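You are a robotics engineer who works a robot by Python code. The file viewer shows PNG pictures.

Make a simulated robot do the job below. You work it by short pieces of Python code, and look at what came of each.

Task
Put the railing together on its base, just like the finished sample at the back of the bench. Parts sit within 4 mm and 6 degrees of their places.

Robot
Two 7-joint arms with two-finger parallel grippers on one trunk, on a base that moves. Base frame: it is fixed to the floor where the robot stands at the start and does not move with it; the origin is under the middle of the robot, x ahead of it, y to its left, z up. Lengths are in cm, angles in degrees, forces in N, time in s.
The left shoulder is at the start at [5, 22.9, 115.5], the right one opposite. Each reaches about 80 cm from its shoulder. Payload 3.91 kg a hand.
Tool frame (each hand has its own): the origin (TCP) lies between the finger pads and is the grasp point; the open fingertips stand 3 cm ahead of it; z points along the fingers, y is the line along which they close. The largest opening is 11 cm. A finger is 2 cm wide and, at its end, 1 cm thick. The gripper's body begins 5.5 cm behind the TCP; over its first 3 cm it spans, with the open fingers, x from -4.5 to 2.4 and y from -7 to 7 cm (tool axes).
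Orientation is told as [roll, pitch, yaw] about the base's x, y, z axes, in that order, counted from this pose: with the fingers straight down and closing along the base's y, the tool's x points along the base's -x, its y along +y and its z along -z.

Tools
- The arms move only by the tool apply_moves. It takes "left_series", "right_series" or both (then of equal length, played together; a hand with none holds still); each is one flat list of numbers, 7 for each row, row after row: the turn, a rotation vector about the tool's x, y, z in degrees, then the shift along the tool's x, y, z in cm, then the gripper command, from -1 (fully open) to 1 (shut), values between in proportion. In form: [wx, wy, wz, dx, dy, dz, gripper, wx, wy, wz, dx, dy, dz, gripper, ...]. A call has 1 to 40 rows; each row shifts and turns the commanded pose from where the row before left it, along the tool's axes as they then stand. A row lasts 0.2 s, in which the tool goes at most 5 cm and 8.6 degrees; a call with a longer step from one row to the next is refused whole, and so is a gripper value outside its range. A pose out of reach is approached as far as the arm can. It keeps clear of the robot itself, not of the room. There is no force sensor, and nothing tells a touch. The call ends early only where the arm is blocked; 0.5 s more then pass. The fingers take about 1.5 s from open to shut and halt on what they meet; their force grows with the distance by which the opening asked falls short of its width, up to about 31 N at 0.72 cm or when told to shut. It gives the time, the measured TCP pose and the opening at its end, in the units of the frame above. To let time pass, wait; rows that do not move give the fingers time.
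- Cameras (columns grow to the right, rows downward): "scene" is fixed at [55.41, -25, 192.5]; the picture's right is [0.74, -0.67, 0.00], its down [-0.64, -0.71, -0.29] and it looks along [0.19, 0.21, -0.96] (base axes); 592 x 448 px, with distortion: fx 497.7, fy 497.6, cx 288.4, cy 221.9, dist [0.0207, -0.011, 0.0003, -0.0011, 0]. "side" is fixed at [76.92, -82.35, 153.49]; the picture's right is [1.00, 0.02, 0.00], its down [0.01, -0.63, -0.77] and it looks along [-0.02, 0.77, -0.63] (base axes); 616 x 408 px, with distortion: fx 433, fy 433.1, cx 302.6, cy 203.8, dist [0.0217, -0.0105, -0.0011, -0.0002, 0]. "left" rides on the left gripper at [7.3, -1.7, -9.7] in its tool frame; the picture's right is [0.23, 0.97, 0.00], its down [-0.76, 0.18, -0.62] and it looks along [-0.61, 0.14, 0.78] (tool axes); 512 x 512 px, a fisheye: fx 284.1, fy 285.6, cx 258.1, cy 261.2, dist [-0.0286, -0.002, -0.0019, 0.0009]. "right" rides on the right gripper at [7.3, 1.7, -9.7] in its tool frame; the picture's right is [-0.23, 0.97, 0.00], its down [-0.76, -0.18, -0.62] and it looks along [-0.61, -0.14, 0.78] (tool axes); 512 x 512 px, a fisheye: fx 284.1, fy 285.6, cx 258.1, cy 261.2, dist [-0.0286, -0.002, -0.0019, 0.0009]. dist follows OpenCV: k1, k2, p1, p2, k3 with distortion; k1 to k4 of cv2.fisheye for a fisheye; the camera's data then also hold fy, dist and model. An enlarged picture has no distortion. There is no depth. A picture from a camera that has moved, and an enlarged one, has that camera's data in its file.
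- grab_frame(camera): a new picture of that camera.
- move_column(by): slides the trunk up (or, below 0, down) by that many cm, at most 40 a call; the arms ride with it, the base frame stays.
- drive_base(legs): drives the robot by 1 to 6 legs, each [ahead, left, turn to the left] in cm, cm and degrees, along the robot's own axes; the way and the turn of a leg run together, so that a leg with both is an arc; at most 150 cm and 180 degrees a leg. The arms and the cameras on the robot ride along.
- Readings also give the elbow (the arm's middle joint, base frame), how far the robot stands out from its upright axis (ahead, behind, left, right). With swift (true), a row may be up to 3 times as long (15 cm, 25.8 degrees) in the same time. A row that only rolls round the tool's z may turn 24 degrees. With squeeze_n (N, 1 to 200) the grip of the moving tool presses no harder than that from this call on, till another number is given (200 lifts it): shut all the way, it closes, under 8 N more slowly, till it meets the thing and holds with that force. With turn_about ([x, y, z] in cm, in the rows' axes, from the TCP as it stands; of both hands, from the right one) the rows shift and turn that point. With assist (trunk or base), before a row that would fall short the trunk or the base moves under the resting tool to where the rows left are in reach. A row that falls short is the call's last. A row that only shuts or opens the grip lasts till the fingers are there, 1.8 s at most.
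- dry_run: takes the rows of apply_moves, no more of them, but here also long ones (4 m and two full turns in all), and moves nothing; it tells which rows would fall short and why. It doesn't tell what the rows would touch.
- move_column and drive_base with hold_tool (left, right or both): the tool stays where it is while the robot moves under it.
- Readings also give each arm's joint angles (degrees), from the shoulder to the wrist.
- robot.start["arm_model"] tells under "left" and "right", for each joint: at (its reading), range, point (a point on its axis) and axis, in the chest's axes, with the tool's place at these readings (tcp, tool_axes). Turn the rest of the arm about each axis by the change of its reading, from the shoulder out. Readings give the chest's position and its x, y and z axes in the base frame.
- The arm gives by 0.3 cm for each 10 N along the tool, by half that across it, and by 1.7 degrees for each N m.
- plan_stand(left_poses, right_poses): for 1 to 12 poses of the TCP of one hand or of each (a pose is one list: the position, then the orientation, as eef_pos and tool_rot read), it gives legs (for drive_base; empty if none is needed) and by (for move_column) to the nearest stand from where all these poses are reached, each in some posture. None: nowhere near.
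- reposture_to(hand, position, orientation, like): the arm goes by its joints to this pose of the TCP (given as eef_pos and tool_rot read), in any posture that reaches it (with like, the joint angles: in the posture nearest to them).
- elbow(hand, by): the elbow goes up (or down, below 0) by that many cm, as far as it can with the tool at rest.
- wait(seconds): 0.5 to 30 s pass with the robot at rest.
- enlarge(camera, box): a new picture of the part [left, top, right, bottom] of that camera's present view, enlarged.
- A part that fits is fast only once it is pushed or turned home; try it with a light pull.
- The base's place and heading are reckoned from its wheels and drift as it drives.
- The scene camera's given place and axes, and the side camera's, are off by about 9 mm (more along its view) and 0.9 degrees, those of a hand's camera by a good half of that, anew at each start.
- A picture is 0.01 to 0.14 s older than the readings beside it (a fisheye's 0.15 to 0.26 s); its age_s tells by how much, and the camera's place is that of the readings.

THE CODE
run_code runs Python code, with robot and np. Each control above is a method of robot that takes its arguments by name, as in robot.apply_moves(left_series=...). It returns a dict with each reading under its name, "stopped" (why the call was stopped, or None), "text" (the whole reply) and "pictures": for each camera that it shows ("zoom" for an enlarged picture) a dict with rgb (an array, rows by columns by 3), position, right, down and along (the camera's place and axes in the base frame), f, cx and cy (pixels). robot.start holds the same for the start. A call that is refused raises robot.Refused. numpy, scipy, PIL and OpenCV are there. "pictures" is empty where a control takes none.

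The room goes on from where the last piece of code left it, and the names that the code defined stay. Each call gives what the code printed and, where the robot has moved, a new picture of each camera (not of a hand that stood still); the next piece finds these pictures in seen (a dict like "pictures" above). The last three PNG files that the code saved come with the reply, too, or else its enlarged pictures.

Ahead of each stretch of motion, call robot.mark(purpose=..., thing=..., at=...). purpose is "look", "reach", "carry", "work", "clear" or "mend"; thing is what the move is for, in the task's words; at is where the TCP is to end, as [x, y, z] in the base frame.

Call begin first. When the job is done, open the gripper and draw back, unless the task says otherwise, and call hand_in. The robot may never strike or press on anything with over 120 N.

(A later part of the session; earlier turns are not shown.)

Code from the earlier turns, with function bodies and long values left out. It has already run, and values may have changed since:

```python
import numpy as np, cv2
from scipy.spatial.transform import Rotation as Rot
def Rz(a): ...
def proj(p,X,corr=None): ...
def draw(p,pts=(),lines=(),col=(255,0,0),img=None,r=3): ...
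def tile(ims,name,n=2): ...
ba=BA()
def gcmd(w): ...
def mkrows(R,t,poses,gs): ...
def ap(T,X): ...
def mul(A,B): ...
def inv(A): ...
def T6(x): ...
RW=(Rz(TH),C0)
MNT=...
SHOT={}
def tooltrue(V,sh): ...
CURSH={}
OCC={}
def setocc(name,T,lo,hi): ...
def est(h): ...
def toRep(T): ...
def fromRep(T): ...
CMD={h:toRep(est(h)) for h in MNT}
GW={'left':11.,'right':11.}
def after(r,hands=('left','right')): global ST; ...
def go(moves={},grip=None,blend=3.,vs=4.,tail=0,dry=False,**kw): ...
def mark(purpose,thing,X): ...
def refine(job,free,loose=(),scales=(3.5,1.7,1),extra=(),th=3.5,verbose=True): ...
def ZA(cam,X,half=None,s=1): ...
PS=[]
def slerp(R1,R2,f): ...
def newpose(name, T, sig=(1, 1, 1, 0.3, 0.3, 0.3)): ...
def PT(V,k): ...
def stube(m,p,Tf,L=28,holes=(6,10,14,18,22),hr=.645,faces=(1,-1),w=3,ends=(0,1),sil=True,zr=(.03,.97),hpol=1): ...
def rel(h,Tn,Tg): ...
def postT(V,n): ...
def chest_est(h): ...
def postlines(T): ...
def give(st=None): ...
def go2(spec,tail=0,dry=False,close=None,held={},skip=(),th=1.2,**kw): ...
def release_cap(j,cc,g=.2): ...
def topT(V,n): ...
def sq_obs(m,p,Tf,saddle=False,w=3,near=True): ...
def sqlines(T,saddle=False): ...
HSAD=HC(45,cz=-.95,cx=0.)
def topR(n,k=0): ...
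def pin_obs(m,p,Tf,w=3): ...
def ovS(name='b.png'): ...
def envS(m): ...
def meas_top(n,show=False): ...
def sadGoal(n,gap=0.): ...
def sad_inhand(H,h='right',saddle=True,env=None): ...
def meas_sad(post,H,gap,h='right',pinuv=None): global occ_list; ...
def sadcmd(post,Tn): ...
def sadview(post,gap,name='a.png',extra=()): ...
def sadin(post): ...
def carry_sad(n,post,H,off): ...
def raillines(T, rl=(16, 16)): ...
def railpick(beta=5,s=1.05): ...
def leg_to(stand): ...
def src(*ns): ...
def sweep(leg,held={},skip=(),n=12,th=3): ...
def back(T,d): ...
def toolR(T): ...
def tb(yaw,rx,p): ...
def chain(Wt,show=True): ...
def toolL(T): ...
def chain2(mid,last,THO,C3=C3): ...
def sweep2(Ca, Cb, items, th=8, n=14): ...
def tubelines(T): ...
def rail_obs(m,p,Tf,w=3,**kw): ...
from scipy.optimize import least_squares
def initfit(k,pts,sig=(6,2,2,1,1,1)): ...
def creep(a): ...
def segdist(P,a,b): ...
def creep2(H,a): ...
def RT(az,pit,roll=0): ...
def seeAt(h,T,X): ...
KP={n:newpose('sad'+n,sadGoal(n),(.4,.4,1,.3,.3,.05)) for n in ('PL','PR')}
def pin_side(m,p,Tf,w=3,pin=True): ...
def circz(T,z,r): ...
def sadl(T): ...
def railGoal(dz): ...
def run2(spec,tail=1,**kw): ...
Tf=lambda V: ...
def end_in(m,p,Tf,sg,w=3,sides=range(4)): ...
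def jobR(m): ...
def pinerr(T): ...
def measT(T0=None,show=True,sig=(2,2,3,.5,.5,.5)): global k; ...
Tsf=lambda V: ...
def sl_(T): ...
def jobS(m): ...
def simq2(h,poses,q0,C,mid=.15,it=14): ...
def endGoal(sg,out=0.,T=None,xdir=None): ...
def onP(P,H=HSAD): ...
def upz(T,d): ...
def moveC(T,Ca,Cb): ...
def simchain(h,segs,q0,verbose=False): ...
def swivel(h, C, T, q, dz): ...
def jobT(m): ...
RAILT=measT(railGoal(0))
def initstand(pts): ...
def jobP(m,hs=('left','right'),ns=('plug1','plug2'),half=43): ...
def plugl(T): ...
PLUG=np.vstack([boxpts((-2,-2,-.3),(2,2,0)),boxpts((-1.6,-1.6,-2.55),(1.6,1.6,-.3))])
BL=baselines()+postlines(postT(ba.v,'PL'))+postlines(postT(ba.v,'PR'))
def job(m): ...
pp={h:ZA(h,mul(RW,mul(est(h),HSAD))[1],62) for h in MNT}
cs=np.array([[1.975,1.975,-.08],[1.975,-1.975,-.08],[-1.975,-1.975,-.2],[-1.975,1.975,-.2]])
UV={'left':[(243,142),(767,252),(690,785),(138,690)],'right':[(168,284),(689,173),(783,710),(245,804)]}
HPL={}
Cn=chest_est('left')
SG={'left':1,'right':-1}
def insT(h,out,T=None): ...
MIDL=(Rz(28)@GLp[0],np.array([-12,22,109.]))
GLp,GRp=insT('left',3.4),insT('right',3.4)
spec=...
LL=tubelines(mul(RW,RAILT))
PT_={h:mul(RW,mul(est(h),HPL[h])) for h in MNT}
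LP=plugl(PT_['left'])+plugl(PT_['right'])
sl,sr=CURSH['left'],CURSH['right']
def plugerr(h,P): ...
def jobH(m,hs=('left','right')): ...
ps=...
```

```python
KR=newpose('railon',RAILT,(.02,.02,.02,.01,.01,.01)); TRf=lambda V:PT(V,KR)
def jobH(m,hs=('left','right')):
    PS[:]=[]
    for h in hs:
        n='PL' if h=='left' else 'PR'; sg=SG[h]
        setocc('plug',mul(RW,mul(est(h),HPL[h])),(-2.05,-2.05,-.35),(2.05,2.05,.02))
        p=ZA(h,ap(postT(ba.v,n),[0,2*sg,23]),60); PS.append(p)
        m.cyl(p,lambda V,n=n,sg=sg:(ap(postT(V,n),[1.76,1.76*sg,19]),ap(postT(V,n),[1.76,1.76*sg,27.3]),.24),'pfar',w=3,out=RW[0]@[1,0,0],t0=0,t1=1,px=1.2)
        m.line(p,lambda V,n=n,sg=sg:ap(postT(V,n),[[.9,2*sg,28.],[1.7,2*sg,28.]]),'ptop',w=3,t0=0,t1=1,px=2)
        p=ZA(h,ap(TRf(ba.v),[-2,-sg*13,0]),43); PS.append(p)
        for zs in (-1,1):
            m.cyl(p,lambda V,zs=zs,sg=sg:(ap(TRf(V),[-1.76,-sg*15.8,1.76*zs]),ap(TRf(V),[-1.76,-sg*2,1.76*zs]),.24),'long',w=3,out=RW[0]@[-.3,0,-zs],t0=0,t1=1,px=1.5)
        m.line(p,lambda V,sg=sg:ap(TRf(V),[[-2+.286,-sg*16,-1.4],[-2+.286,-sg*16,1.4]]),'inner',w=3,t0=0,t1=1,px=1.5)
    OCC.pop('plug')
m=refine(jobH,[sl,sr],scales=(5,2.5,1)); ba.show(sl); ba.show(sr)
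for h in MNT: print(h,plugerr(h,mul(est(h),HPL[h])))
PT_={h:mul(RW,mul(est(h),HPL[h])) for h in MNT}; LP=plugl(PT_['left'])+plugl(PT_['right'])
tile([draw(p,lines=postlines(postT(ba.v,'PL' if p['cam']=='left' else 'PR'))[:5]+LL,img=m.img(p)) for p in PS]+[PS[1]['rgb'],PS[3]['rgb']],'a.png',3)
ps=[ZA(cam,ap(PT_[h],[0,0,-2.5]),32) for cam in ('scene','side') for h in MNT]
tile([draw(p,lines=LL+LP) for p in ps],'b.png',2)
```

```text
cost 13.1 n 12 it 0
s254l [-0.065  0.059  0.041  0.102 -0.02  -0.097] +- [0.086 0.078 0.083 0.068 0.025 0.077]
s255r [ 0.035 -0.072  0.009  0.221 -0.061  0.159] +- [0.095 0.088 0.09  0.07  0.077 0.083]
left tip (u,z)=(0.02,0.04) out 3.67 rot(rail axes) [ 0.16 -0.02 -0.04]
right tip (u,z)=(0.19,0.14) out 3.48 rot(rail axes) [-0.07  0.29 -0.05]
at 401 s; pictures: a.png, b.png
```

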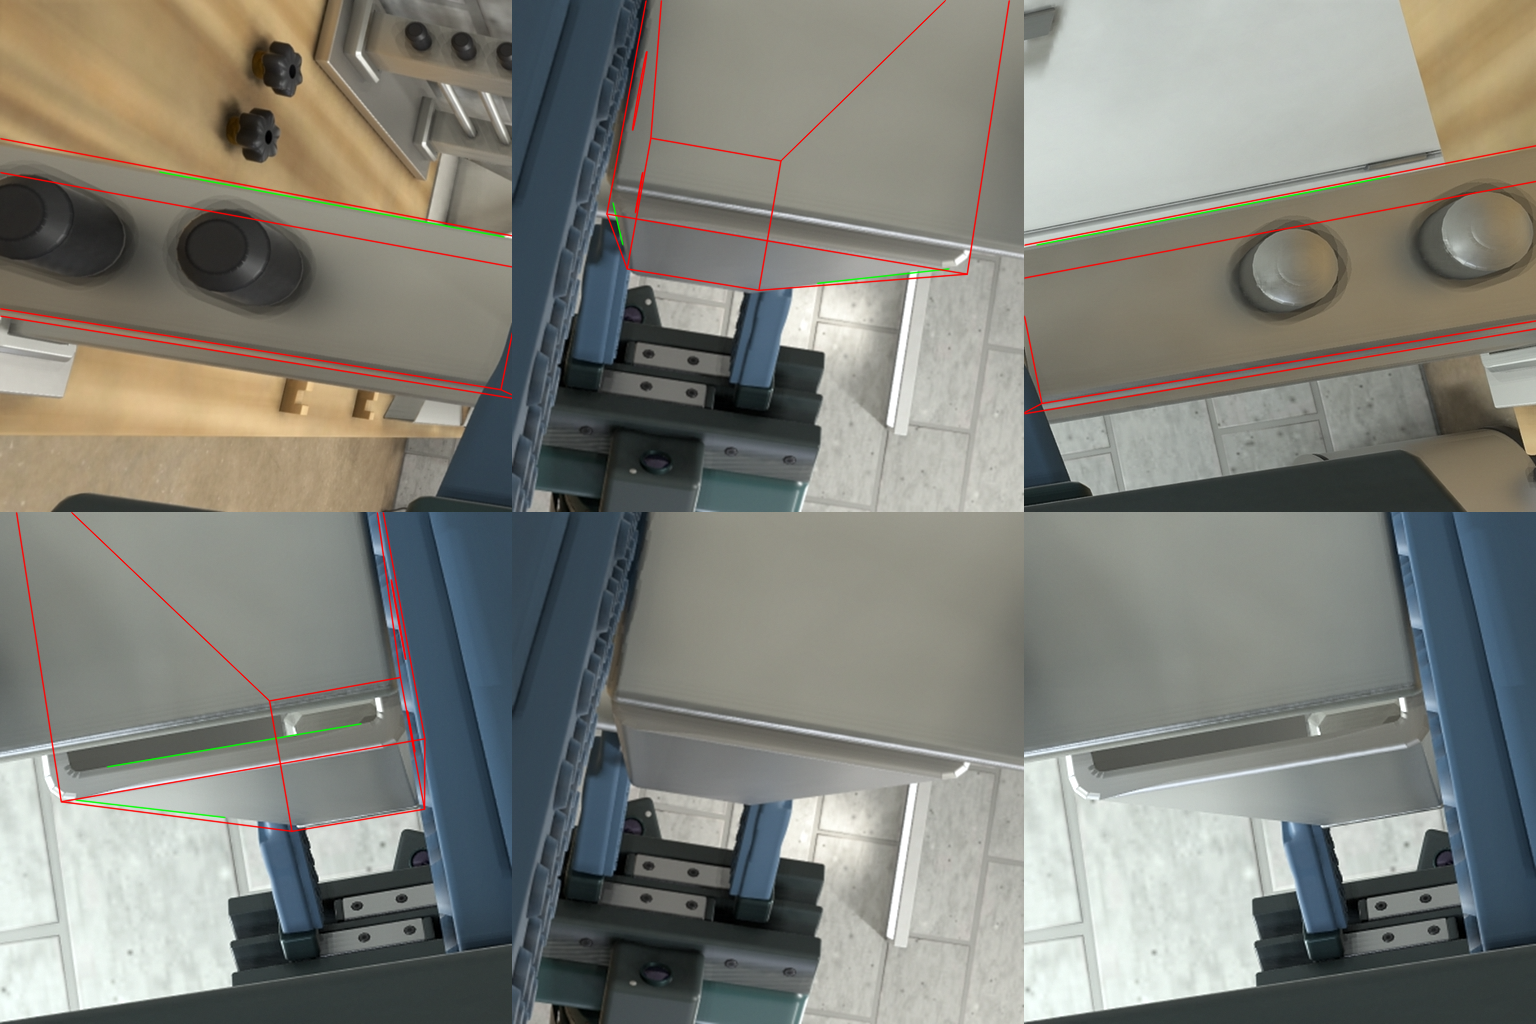

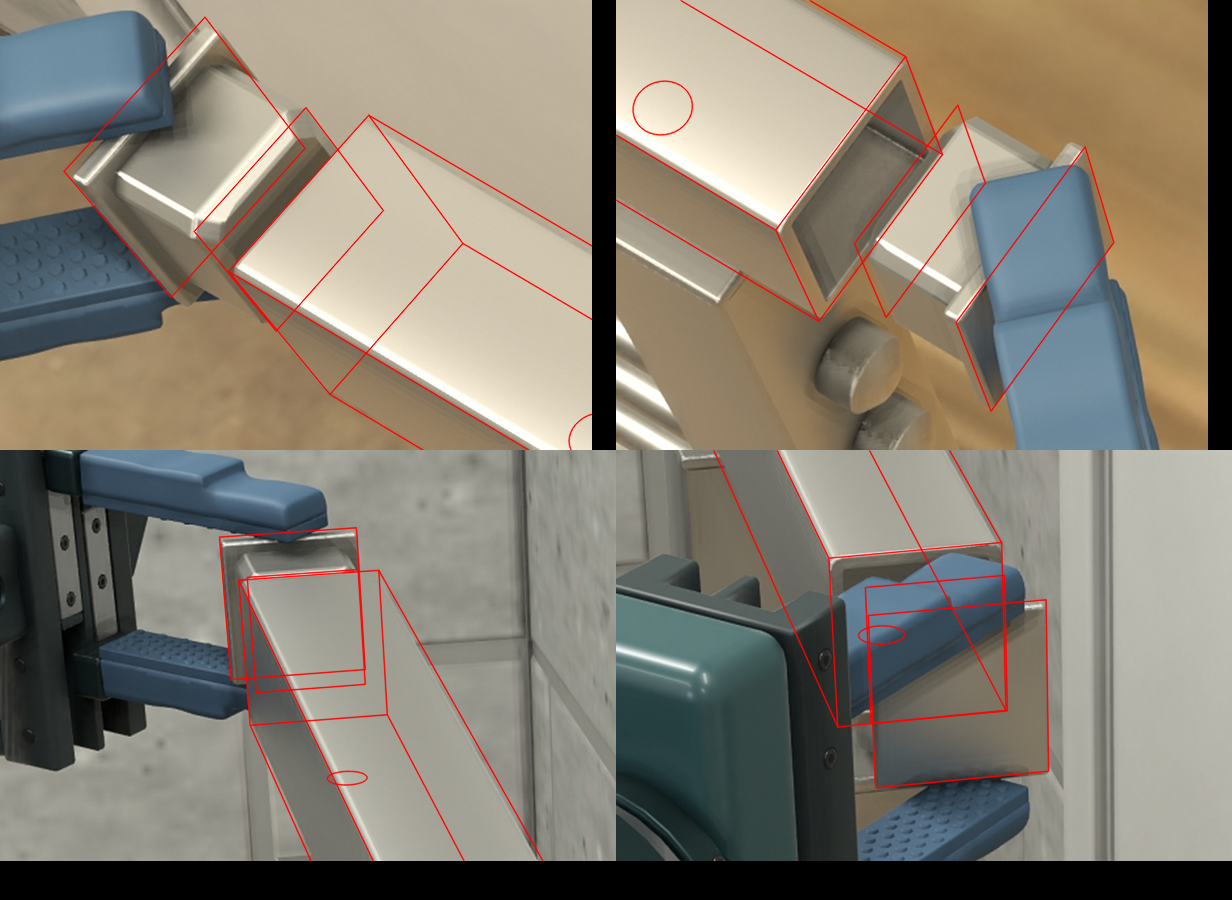

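```python
PN={'left':(endGoal(1,3.44)[0],endGoal(1,3.44)[1]+[0.0,0,.0]),'right':(endGoal(-1,3.45)[0],endGoal(-1,3.45)[1]+[.19,0,.05])}
mark('carry','end plugs',insT('right',.8)[1])
r=go({h:[rel(h,PN[h],endGoal(SG[h],2.8))+(.5,),rel(h,PN[h],endGoal(SG[h],1.7))+(.5,)] for h in MNT},blend=.2,tail=2); print(give())
def showplugs(outs,name='a.png'):
    PT_={h:mul(RW,endGoal(SG[h],outs[h])) for h in MNT}; LP=plugl(PT_['left'])[:1]+plugl(PT_['right'])[:1]
    ps=[ZA(cam,ap(mul(RW,endGoal(SG[h],0)),[0,0,0]),28) for cam in ('scene','side') for h in MNT]
    tile([draw(p,lines=LL+LP) for p in ps],name,2); tile([p['rgb'] for p in ps],'b.png',2); return ps
ps=showplugs({'left':1.7,'right':1.7})
```

```text
t 403.0 stopped None chest z 115.17
  left [ -1.61  21.46 114.44] act-cmd [-0.02  0.03 -0.01  0.04  0.02 -0.12] w 3.93 q [77, 52, -72, 82, -31, 17, 22] elb [-42.  47. 111.]
  right [ -1.35 -18.14 114.4 ] act-cmd [-0.02 -0.04  0.02 -0.06  0.22 -0.1 ] w 3.95 q [65, 46, -51, 80, -60, 25, 41] elb [-42. -43. 107.]
{'left': [-0.07, 0.16, 0.07], 'right': [-0.09, -0.16, -0.01]}
at 403 s; pictures: scene, right, left, side, a.png, b.png
```

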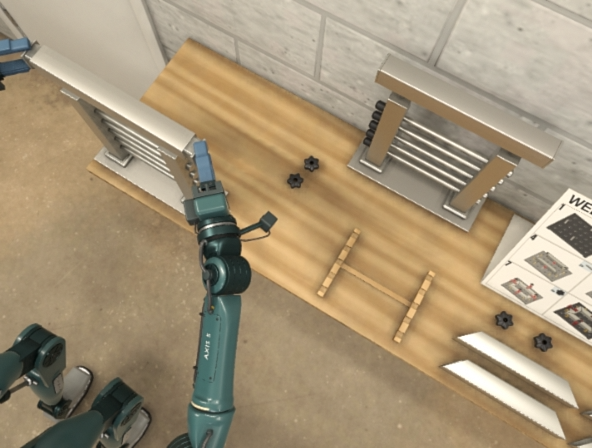

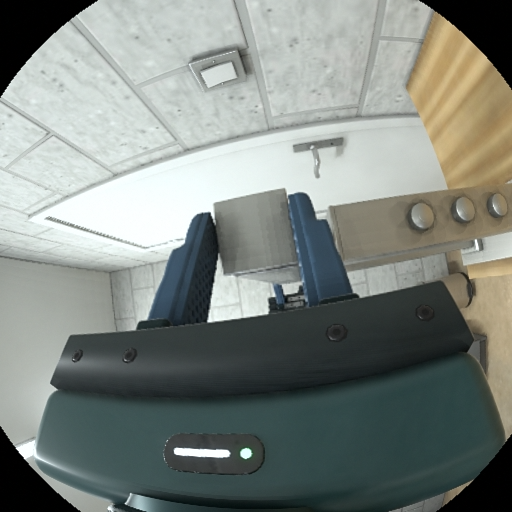

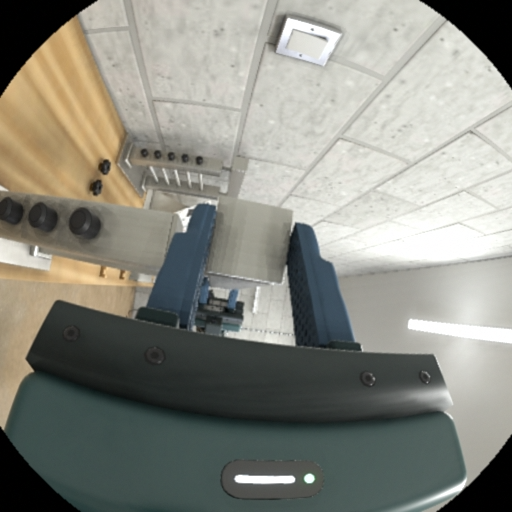

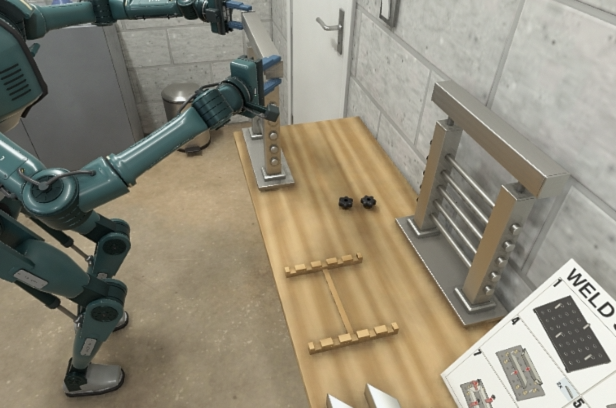

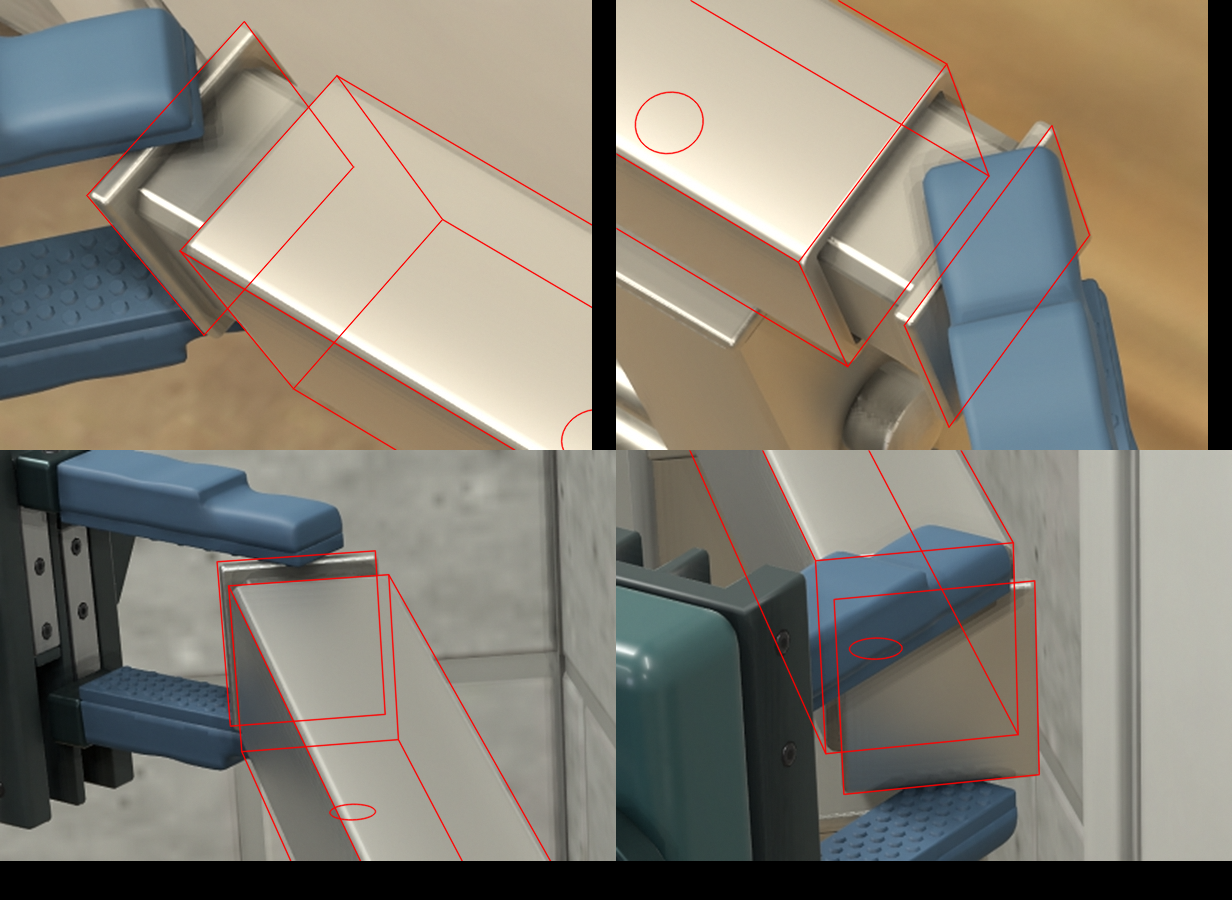

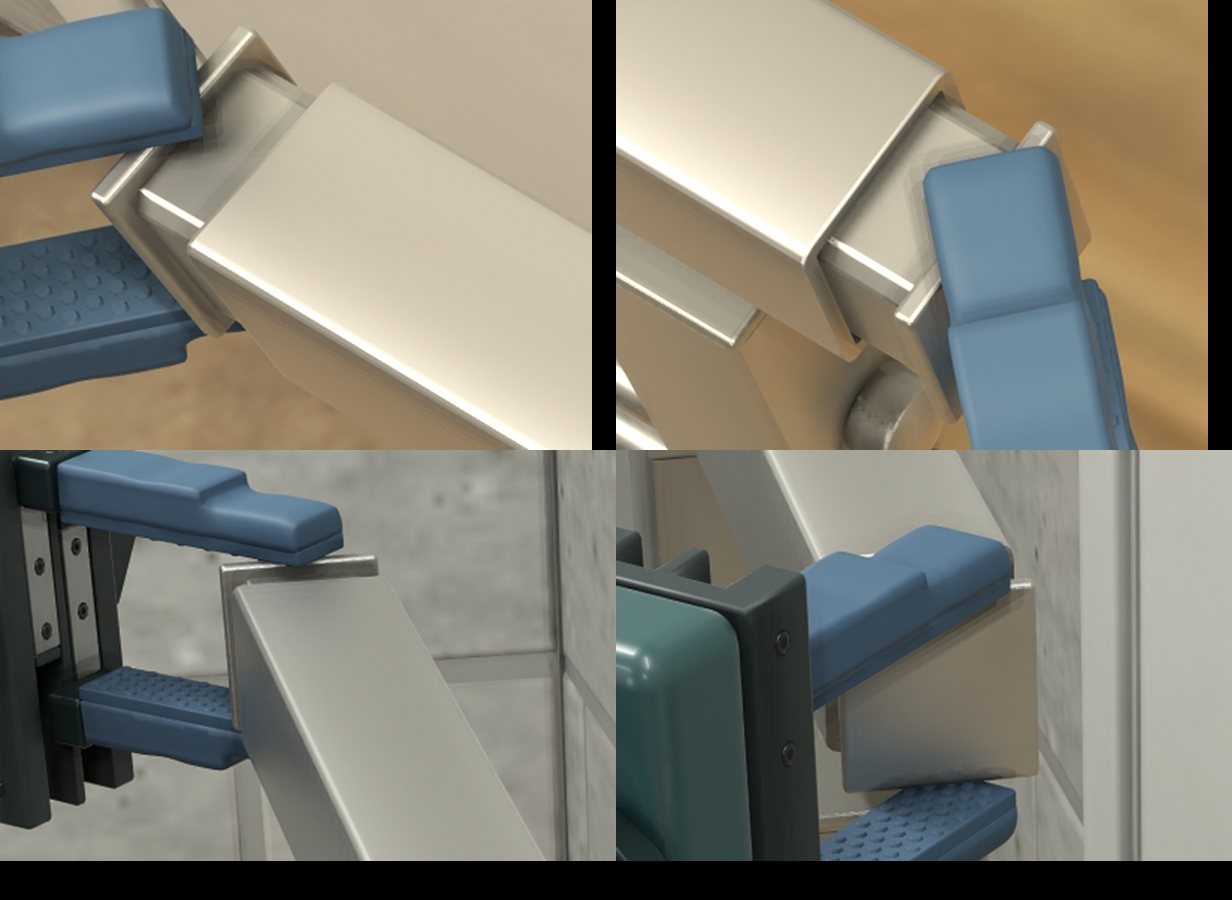

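```python
def axmove(h,d):   # along the tube's axis, outward positive, from the command
    T=fromRep(CMD[h]); return (T[0],T[1]+endGoal(SG[h])[0][:,2]*d)
mark('work','end plugs',insT('right',0)[1])
r=go({h:[axmove(h,-.97)+(.5,)] for h in MNT},tail=1); print(give())
ps=showplugs({'left':.73,'right':.73})
```

```text
t 404.7 stopped None chest z 115.17
  left [ -1.63  20.46 114.44] act-cmd [-0.04  0.   -0.01  0.02  0.04 -0.01] w 3.93 q [78, 51, -73, 83, -31, 15, 23] elb [-42.  47. 111.]
  right [ -1.35 -17.15 114.4 ] act-cmd [-0.01 -0.02  0.02 -0.06  0.21 -0.09] w 3.95 q [66, 45, -53, 81, -61, 23, 43] elb [-41. -42. 107.]
{'left': [-0.11, 0.07, -0.05], 'right': [-0.04, -0.05, 0.06]}
at 405 s; pictures: scene, right, left, side, a.png, b.png
```

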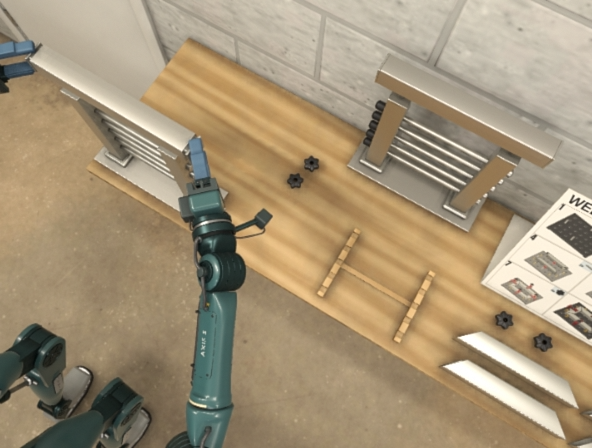

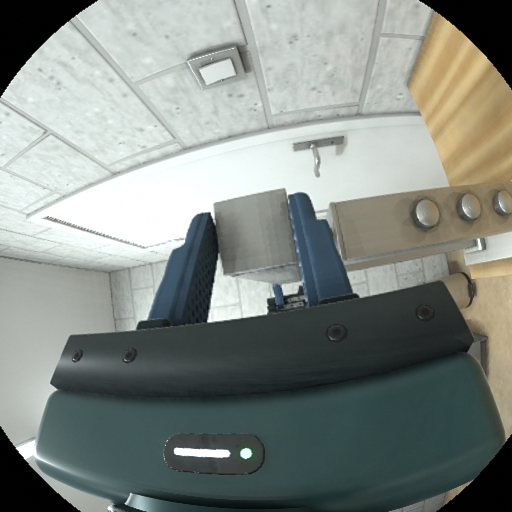

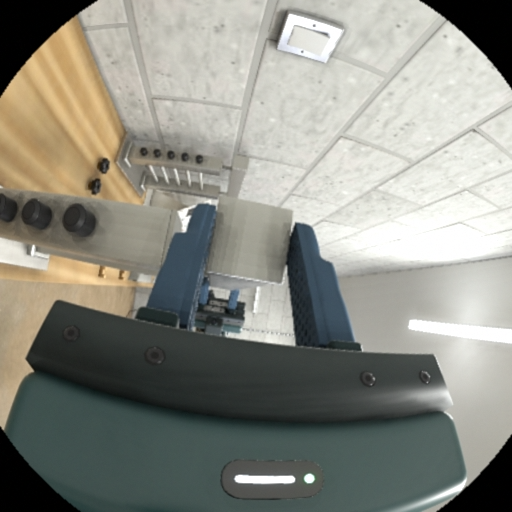

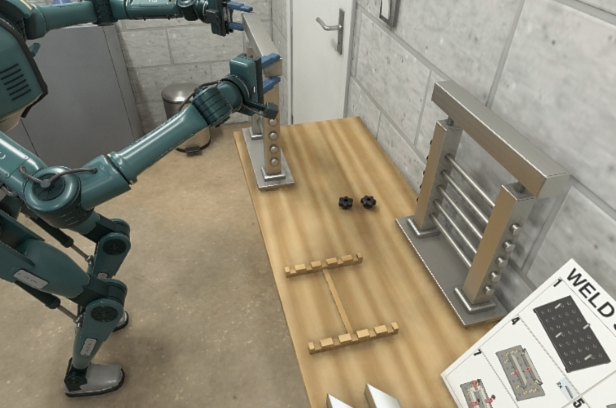

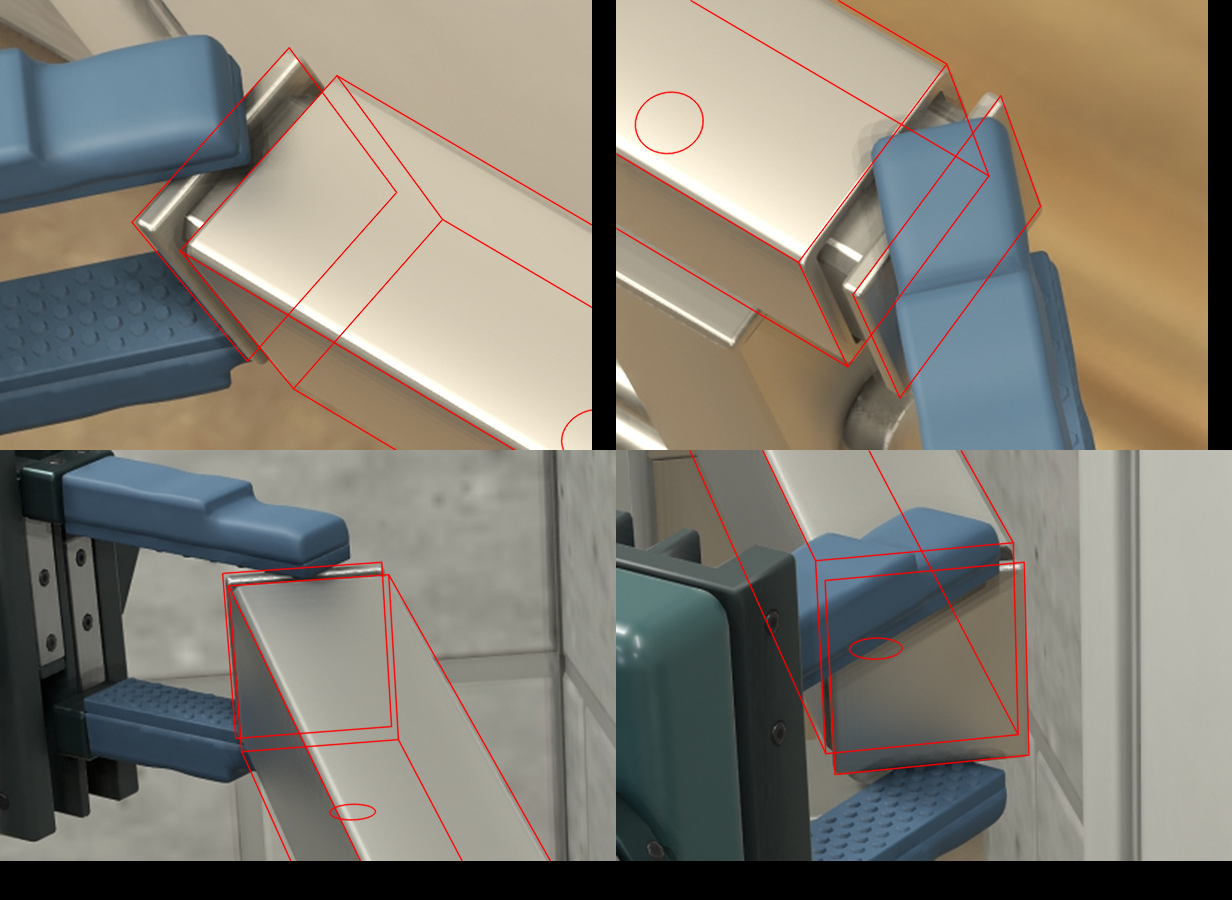

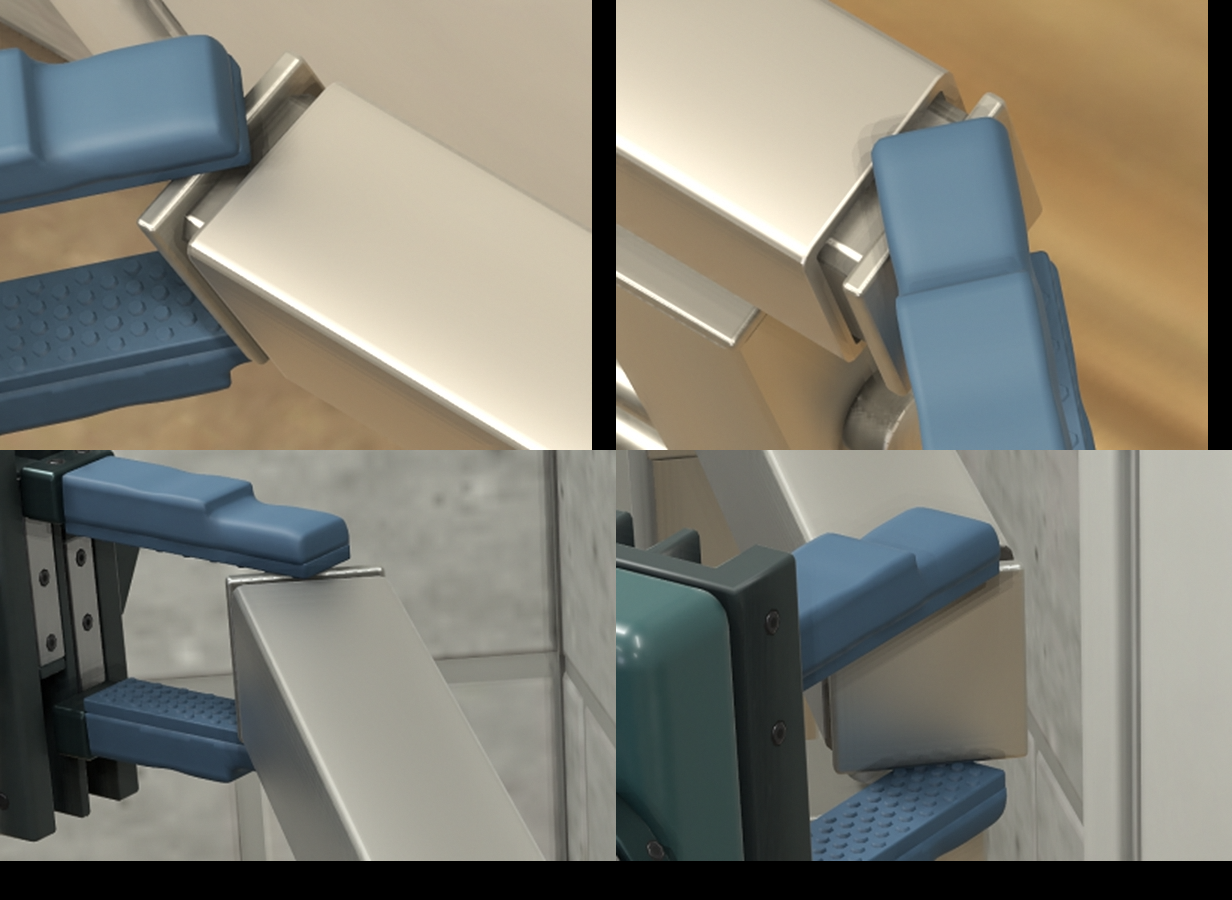

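```python
r=robot.apply_moves(left_series=[0,0,0,0,0,0,gcmd(5.0)],right_series=[0,0,0,0,0,0,gcmd(5.0)]); GW['left']=GW['right']=5.0; after(r)
ps=showplugs({'left':.68,'right':.73})
```

```text
t 405.3 stopped None chest z 115.16
  left [ -1.58  20.42 114.41] act-cmd [ 0.01 -0.04 -0.03  0.06  0.04 -0.05] w 5.04 q [78, 51, -73, 83, -31, 15, 23] elb [-42.  47. 111.]
  right [ -1.35 -17.15 114.4 ] act-cmd [-0.01 -0.02  0.02 -0.06  0.21 -0.09] w 5.02 q [66, 45, -53, 81, -61, 23, 43] elb [-41. -42. 107.]
at 405 s; pictures: scene, right, left, side, a.png, b.png
```

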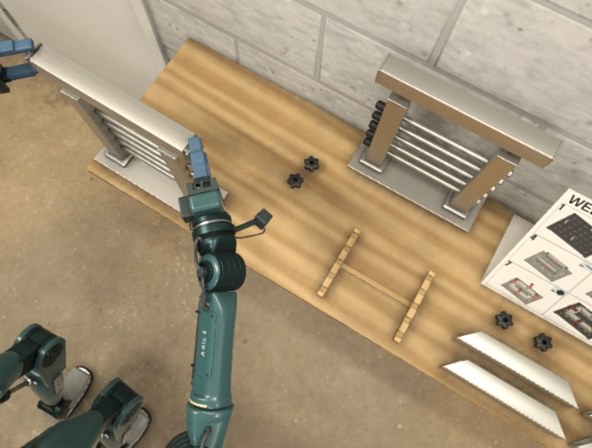

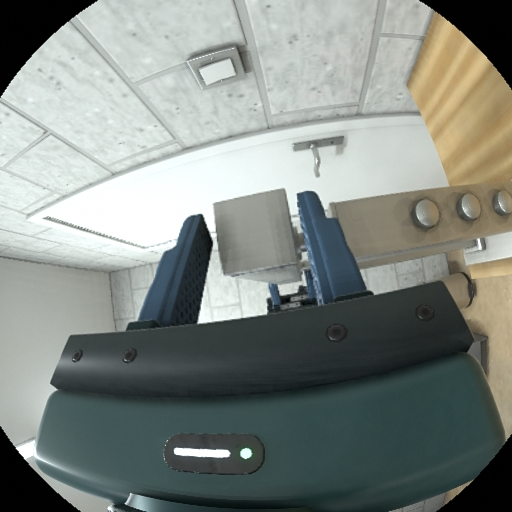

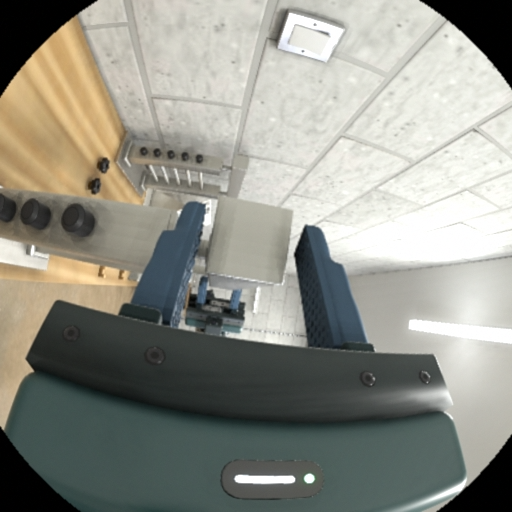

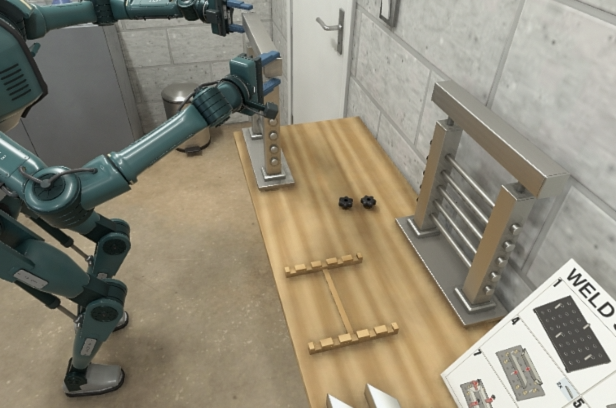

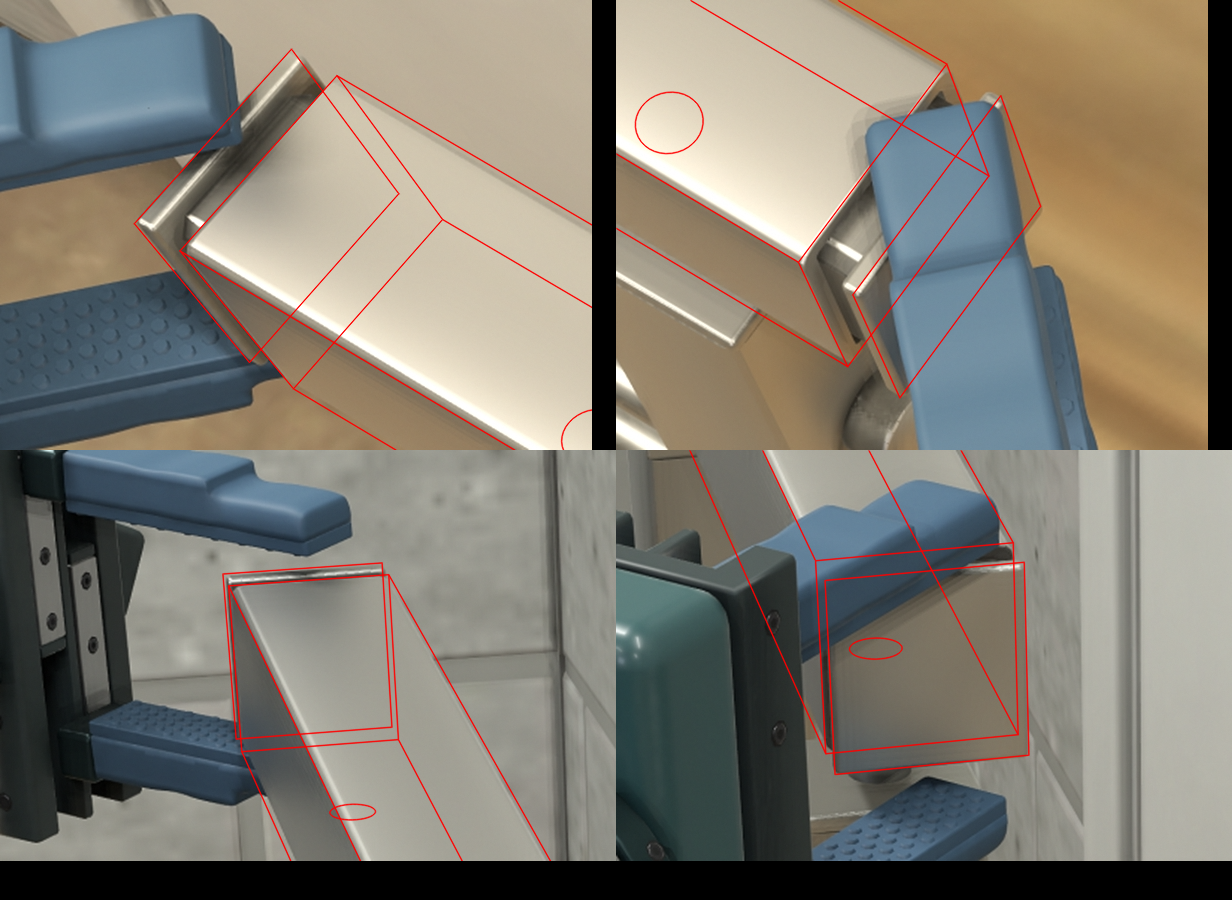

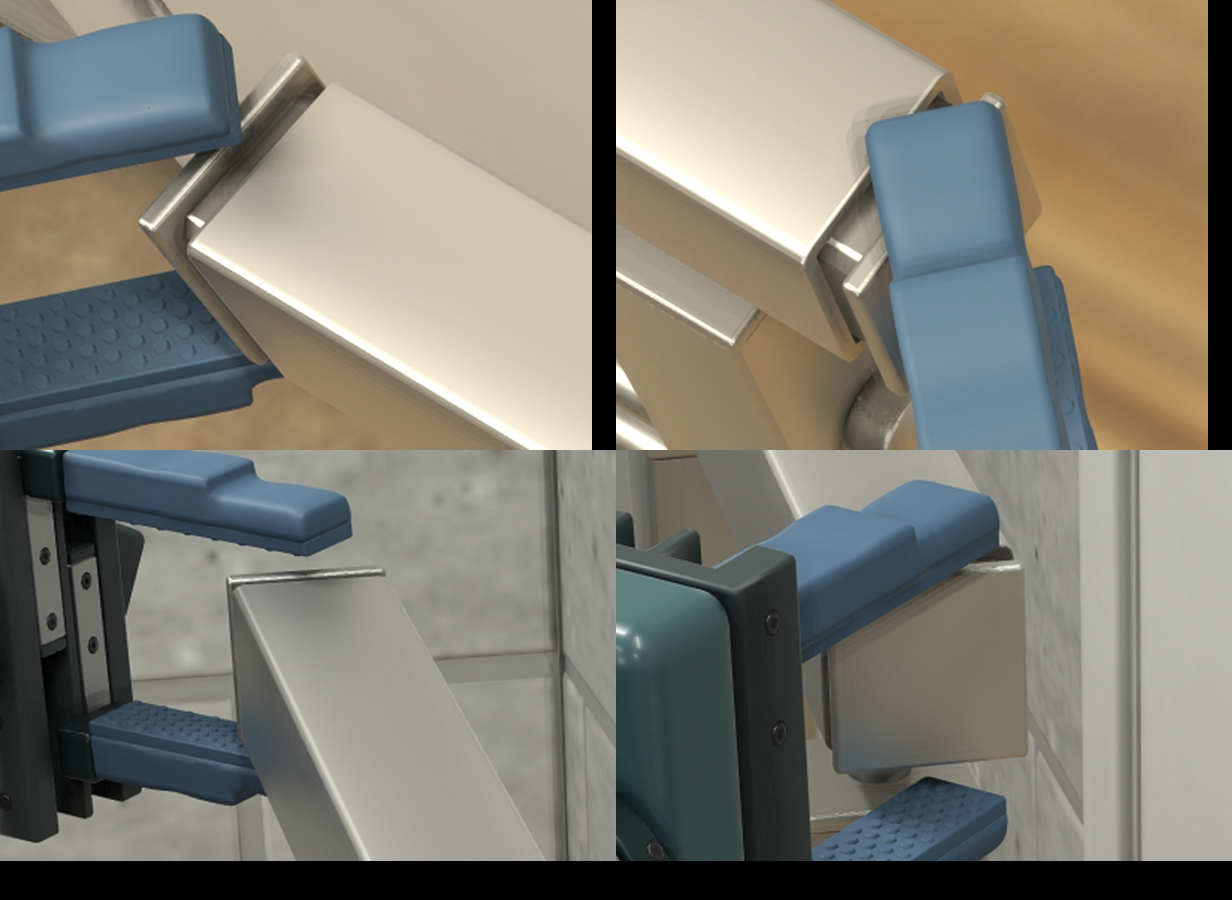

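```python
def seq(h,steps):
    # steps: (offset along the axis from the present command, opening); None offset = hold
    ps=[];gs=[]; last=CMD[h]
    for d,w in steps:
        T=last if d is None else toRep(axmove(h,d)); ps.append(T); gs.append(gcmd(w)); last=T
    return mkrows(*CMD[h],ps,gs),ps[-1],steps[-1][1]
def runseq(st):
    o={h:seq(h,st[h]) for h in st}; ser={h+'_series':[float(x) for x in o[h][0].ravel()] for h in o}
    d=robot.dry_run(**ser); assert d['text']=='every row is in reach',d['text']
    r=robot.apply_moves(**ser)
    for h in o: CMD[h]=o[h][1]; GW[h]=o[h][2]
    after(r,list(o)); print(give()); return r
S=[(.7,5.),(1.45,5.),(None,5.),(None,1.6),(1.,1.6),(.55,1.6),(.15,1.6),(-.25,1.6),(None,1.6),(None,1.6)]
mark('work','end plugs',axmove('right',-.25)[1])
r=runseq({h:S for h in MNT})
ps=showplugs({'left':0,'right':0})
```

```text
t 408.0 stopped None chest z 115.17
  left [ -1.44  20.77 114.5 ] act-cmd [0.15 0.56 0.05 0.04 0.04 0.69] w 1.62 q [78, 51, -74, 83, -32, 14, 24] elb [-42.  47. 111.]
  right [ -1.25 -17.56 114.46] act-cmd [ 0.1  -0.68  0.08  0.03  0.25 -0.9 ] w 1.61 q [66, 46, -53, 81, -61, 23, 44] elb [-42. -43. 107.]
{'left': [0.11, 0.61, -0.02], 'right': [0.09, -0.63, 0.04]}
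at 408 s; pictures: scene, right, left, side, a.png, b.png
```

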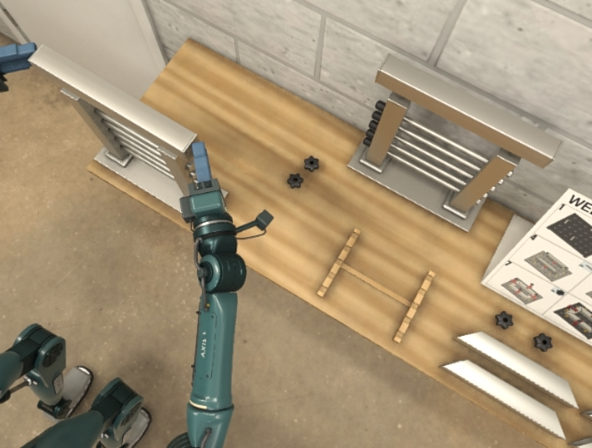

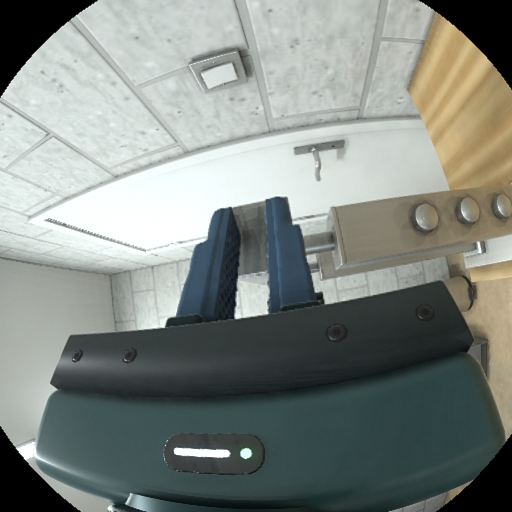

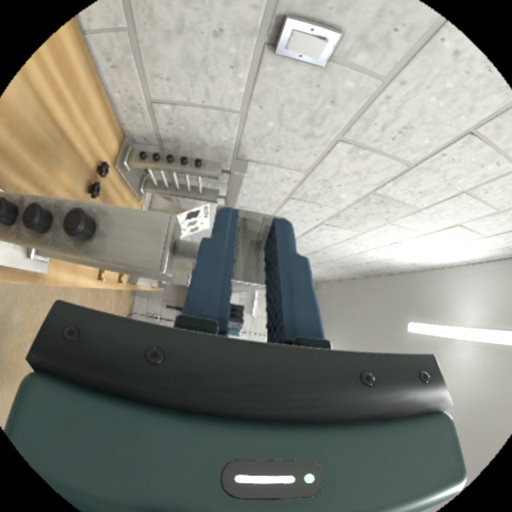

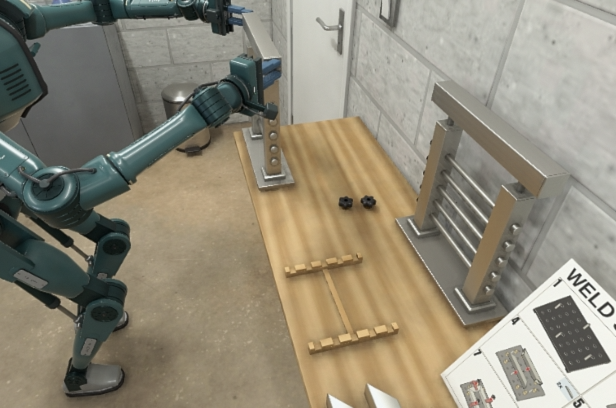

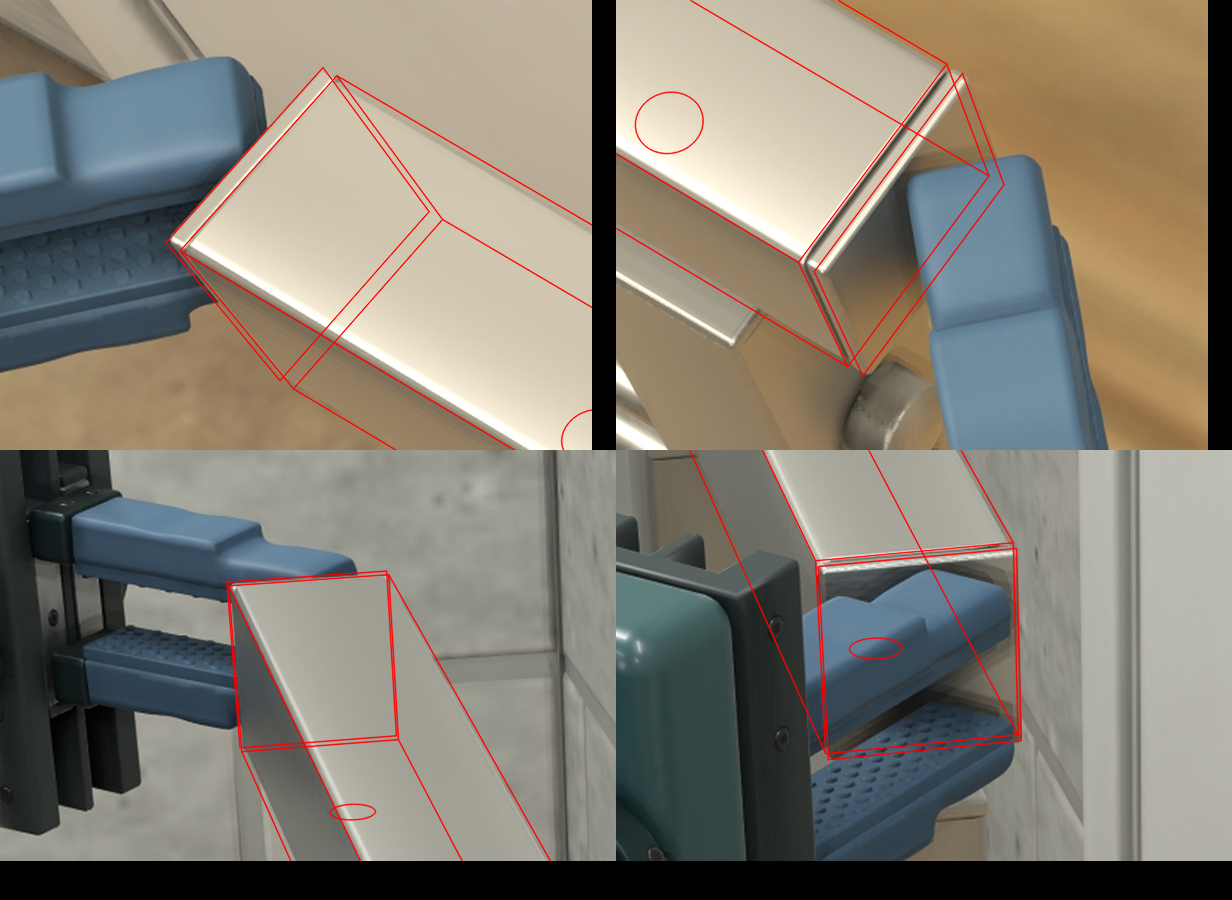

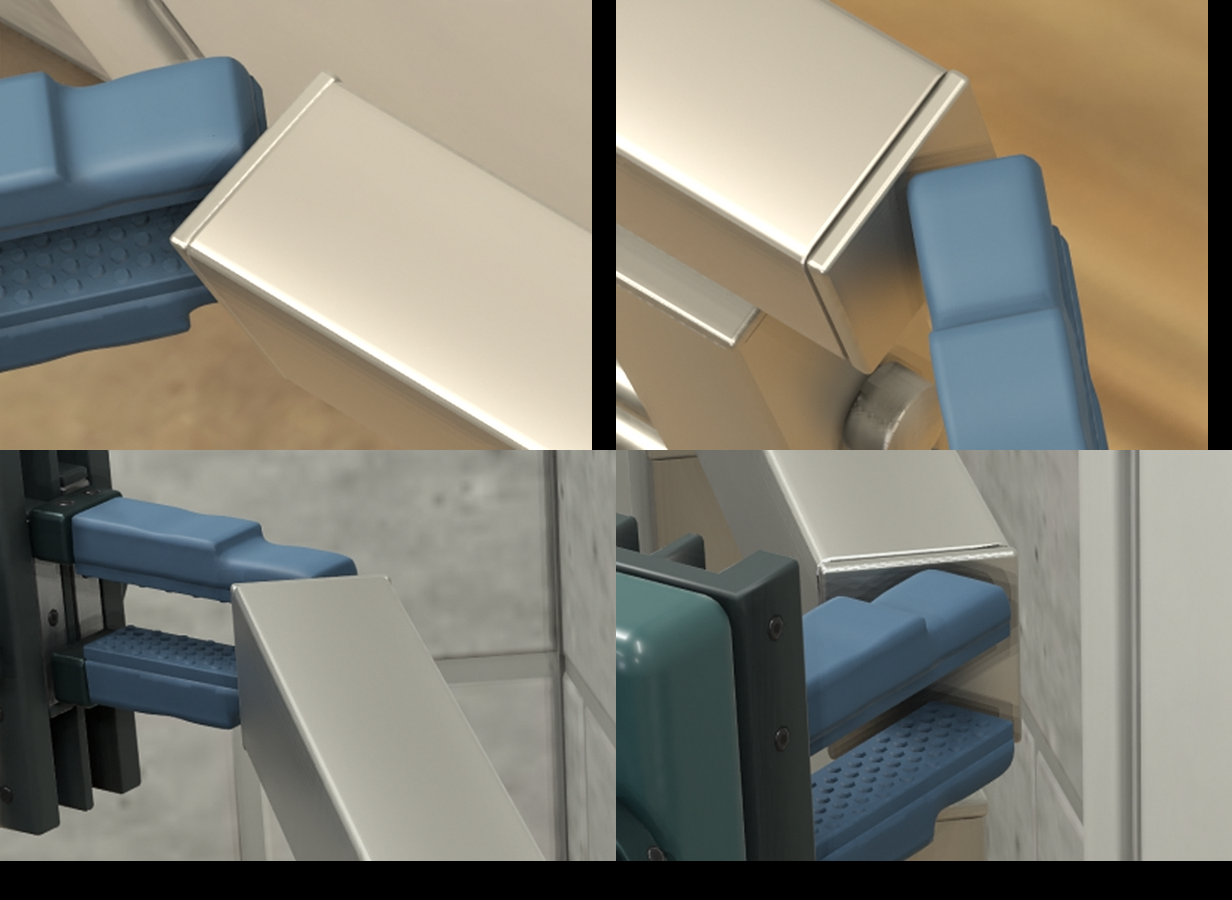

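```python
def endpics():
    return [ZA('scene',ap(mul(RW,endGoal(sg,0)),[-.8,-1.*sg*0,0])+[0,0,1.2],14)['rgb'] for sg in (1,-1)]
e0=endpics()
r=runseq({h:[(-.3,1.6),(None,1.6),(None,1.6)] for h in MNT})
e1=endpics(); tile(e0+e1,'a.png',2)
```

```text
t 408.7 stopped None chest z 115.17
  left [ -1.41  20.81 114.42] act-cmd [ 0.17  0.89 -0.03 -0.01 -0.01  1.07] w 1.62 q [78, 51, -74, 83, -32, 14, 24] elb [-42.  47. 111.]
  right [ -1.22 -17.49 114.44] act-cmd [ 0.13 -0.92  0.06 -0.01  0.14 -1.18] w 1.61 q [66, 46, -54, 81, -62, 22, 44] elb [-42. -43. 107.]
{'left': [0.15, 0.89, -0.05], 'right': [0.14, -0.92, 0.06]}
at 409 s; pictures: scene, side, a.png
```

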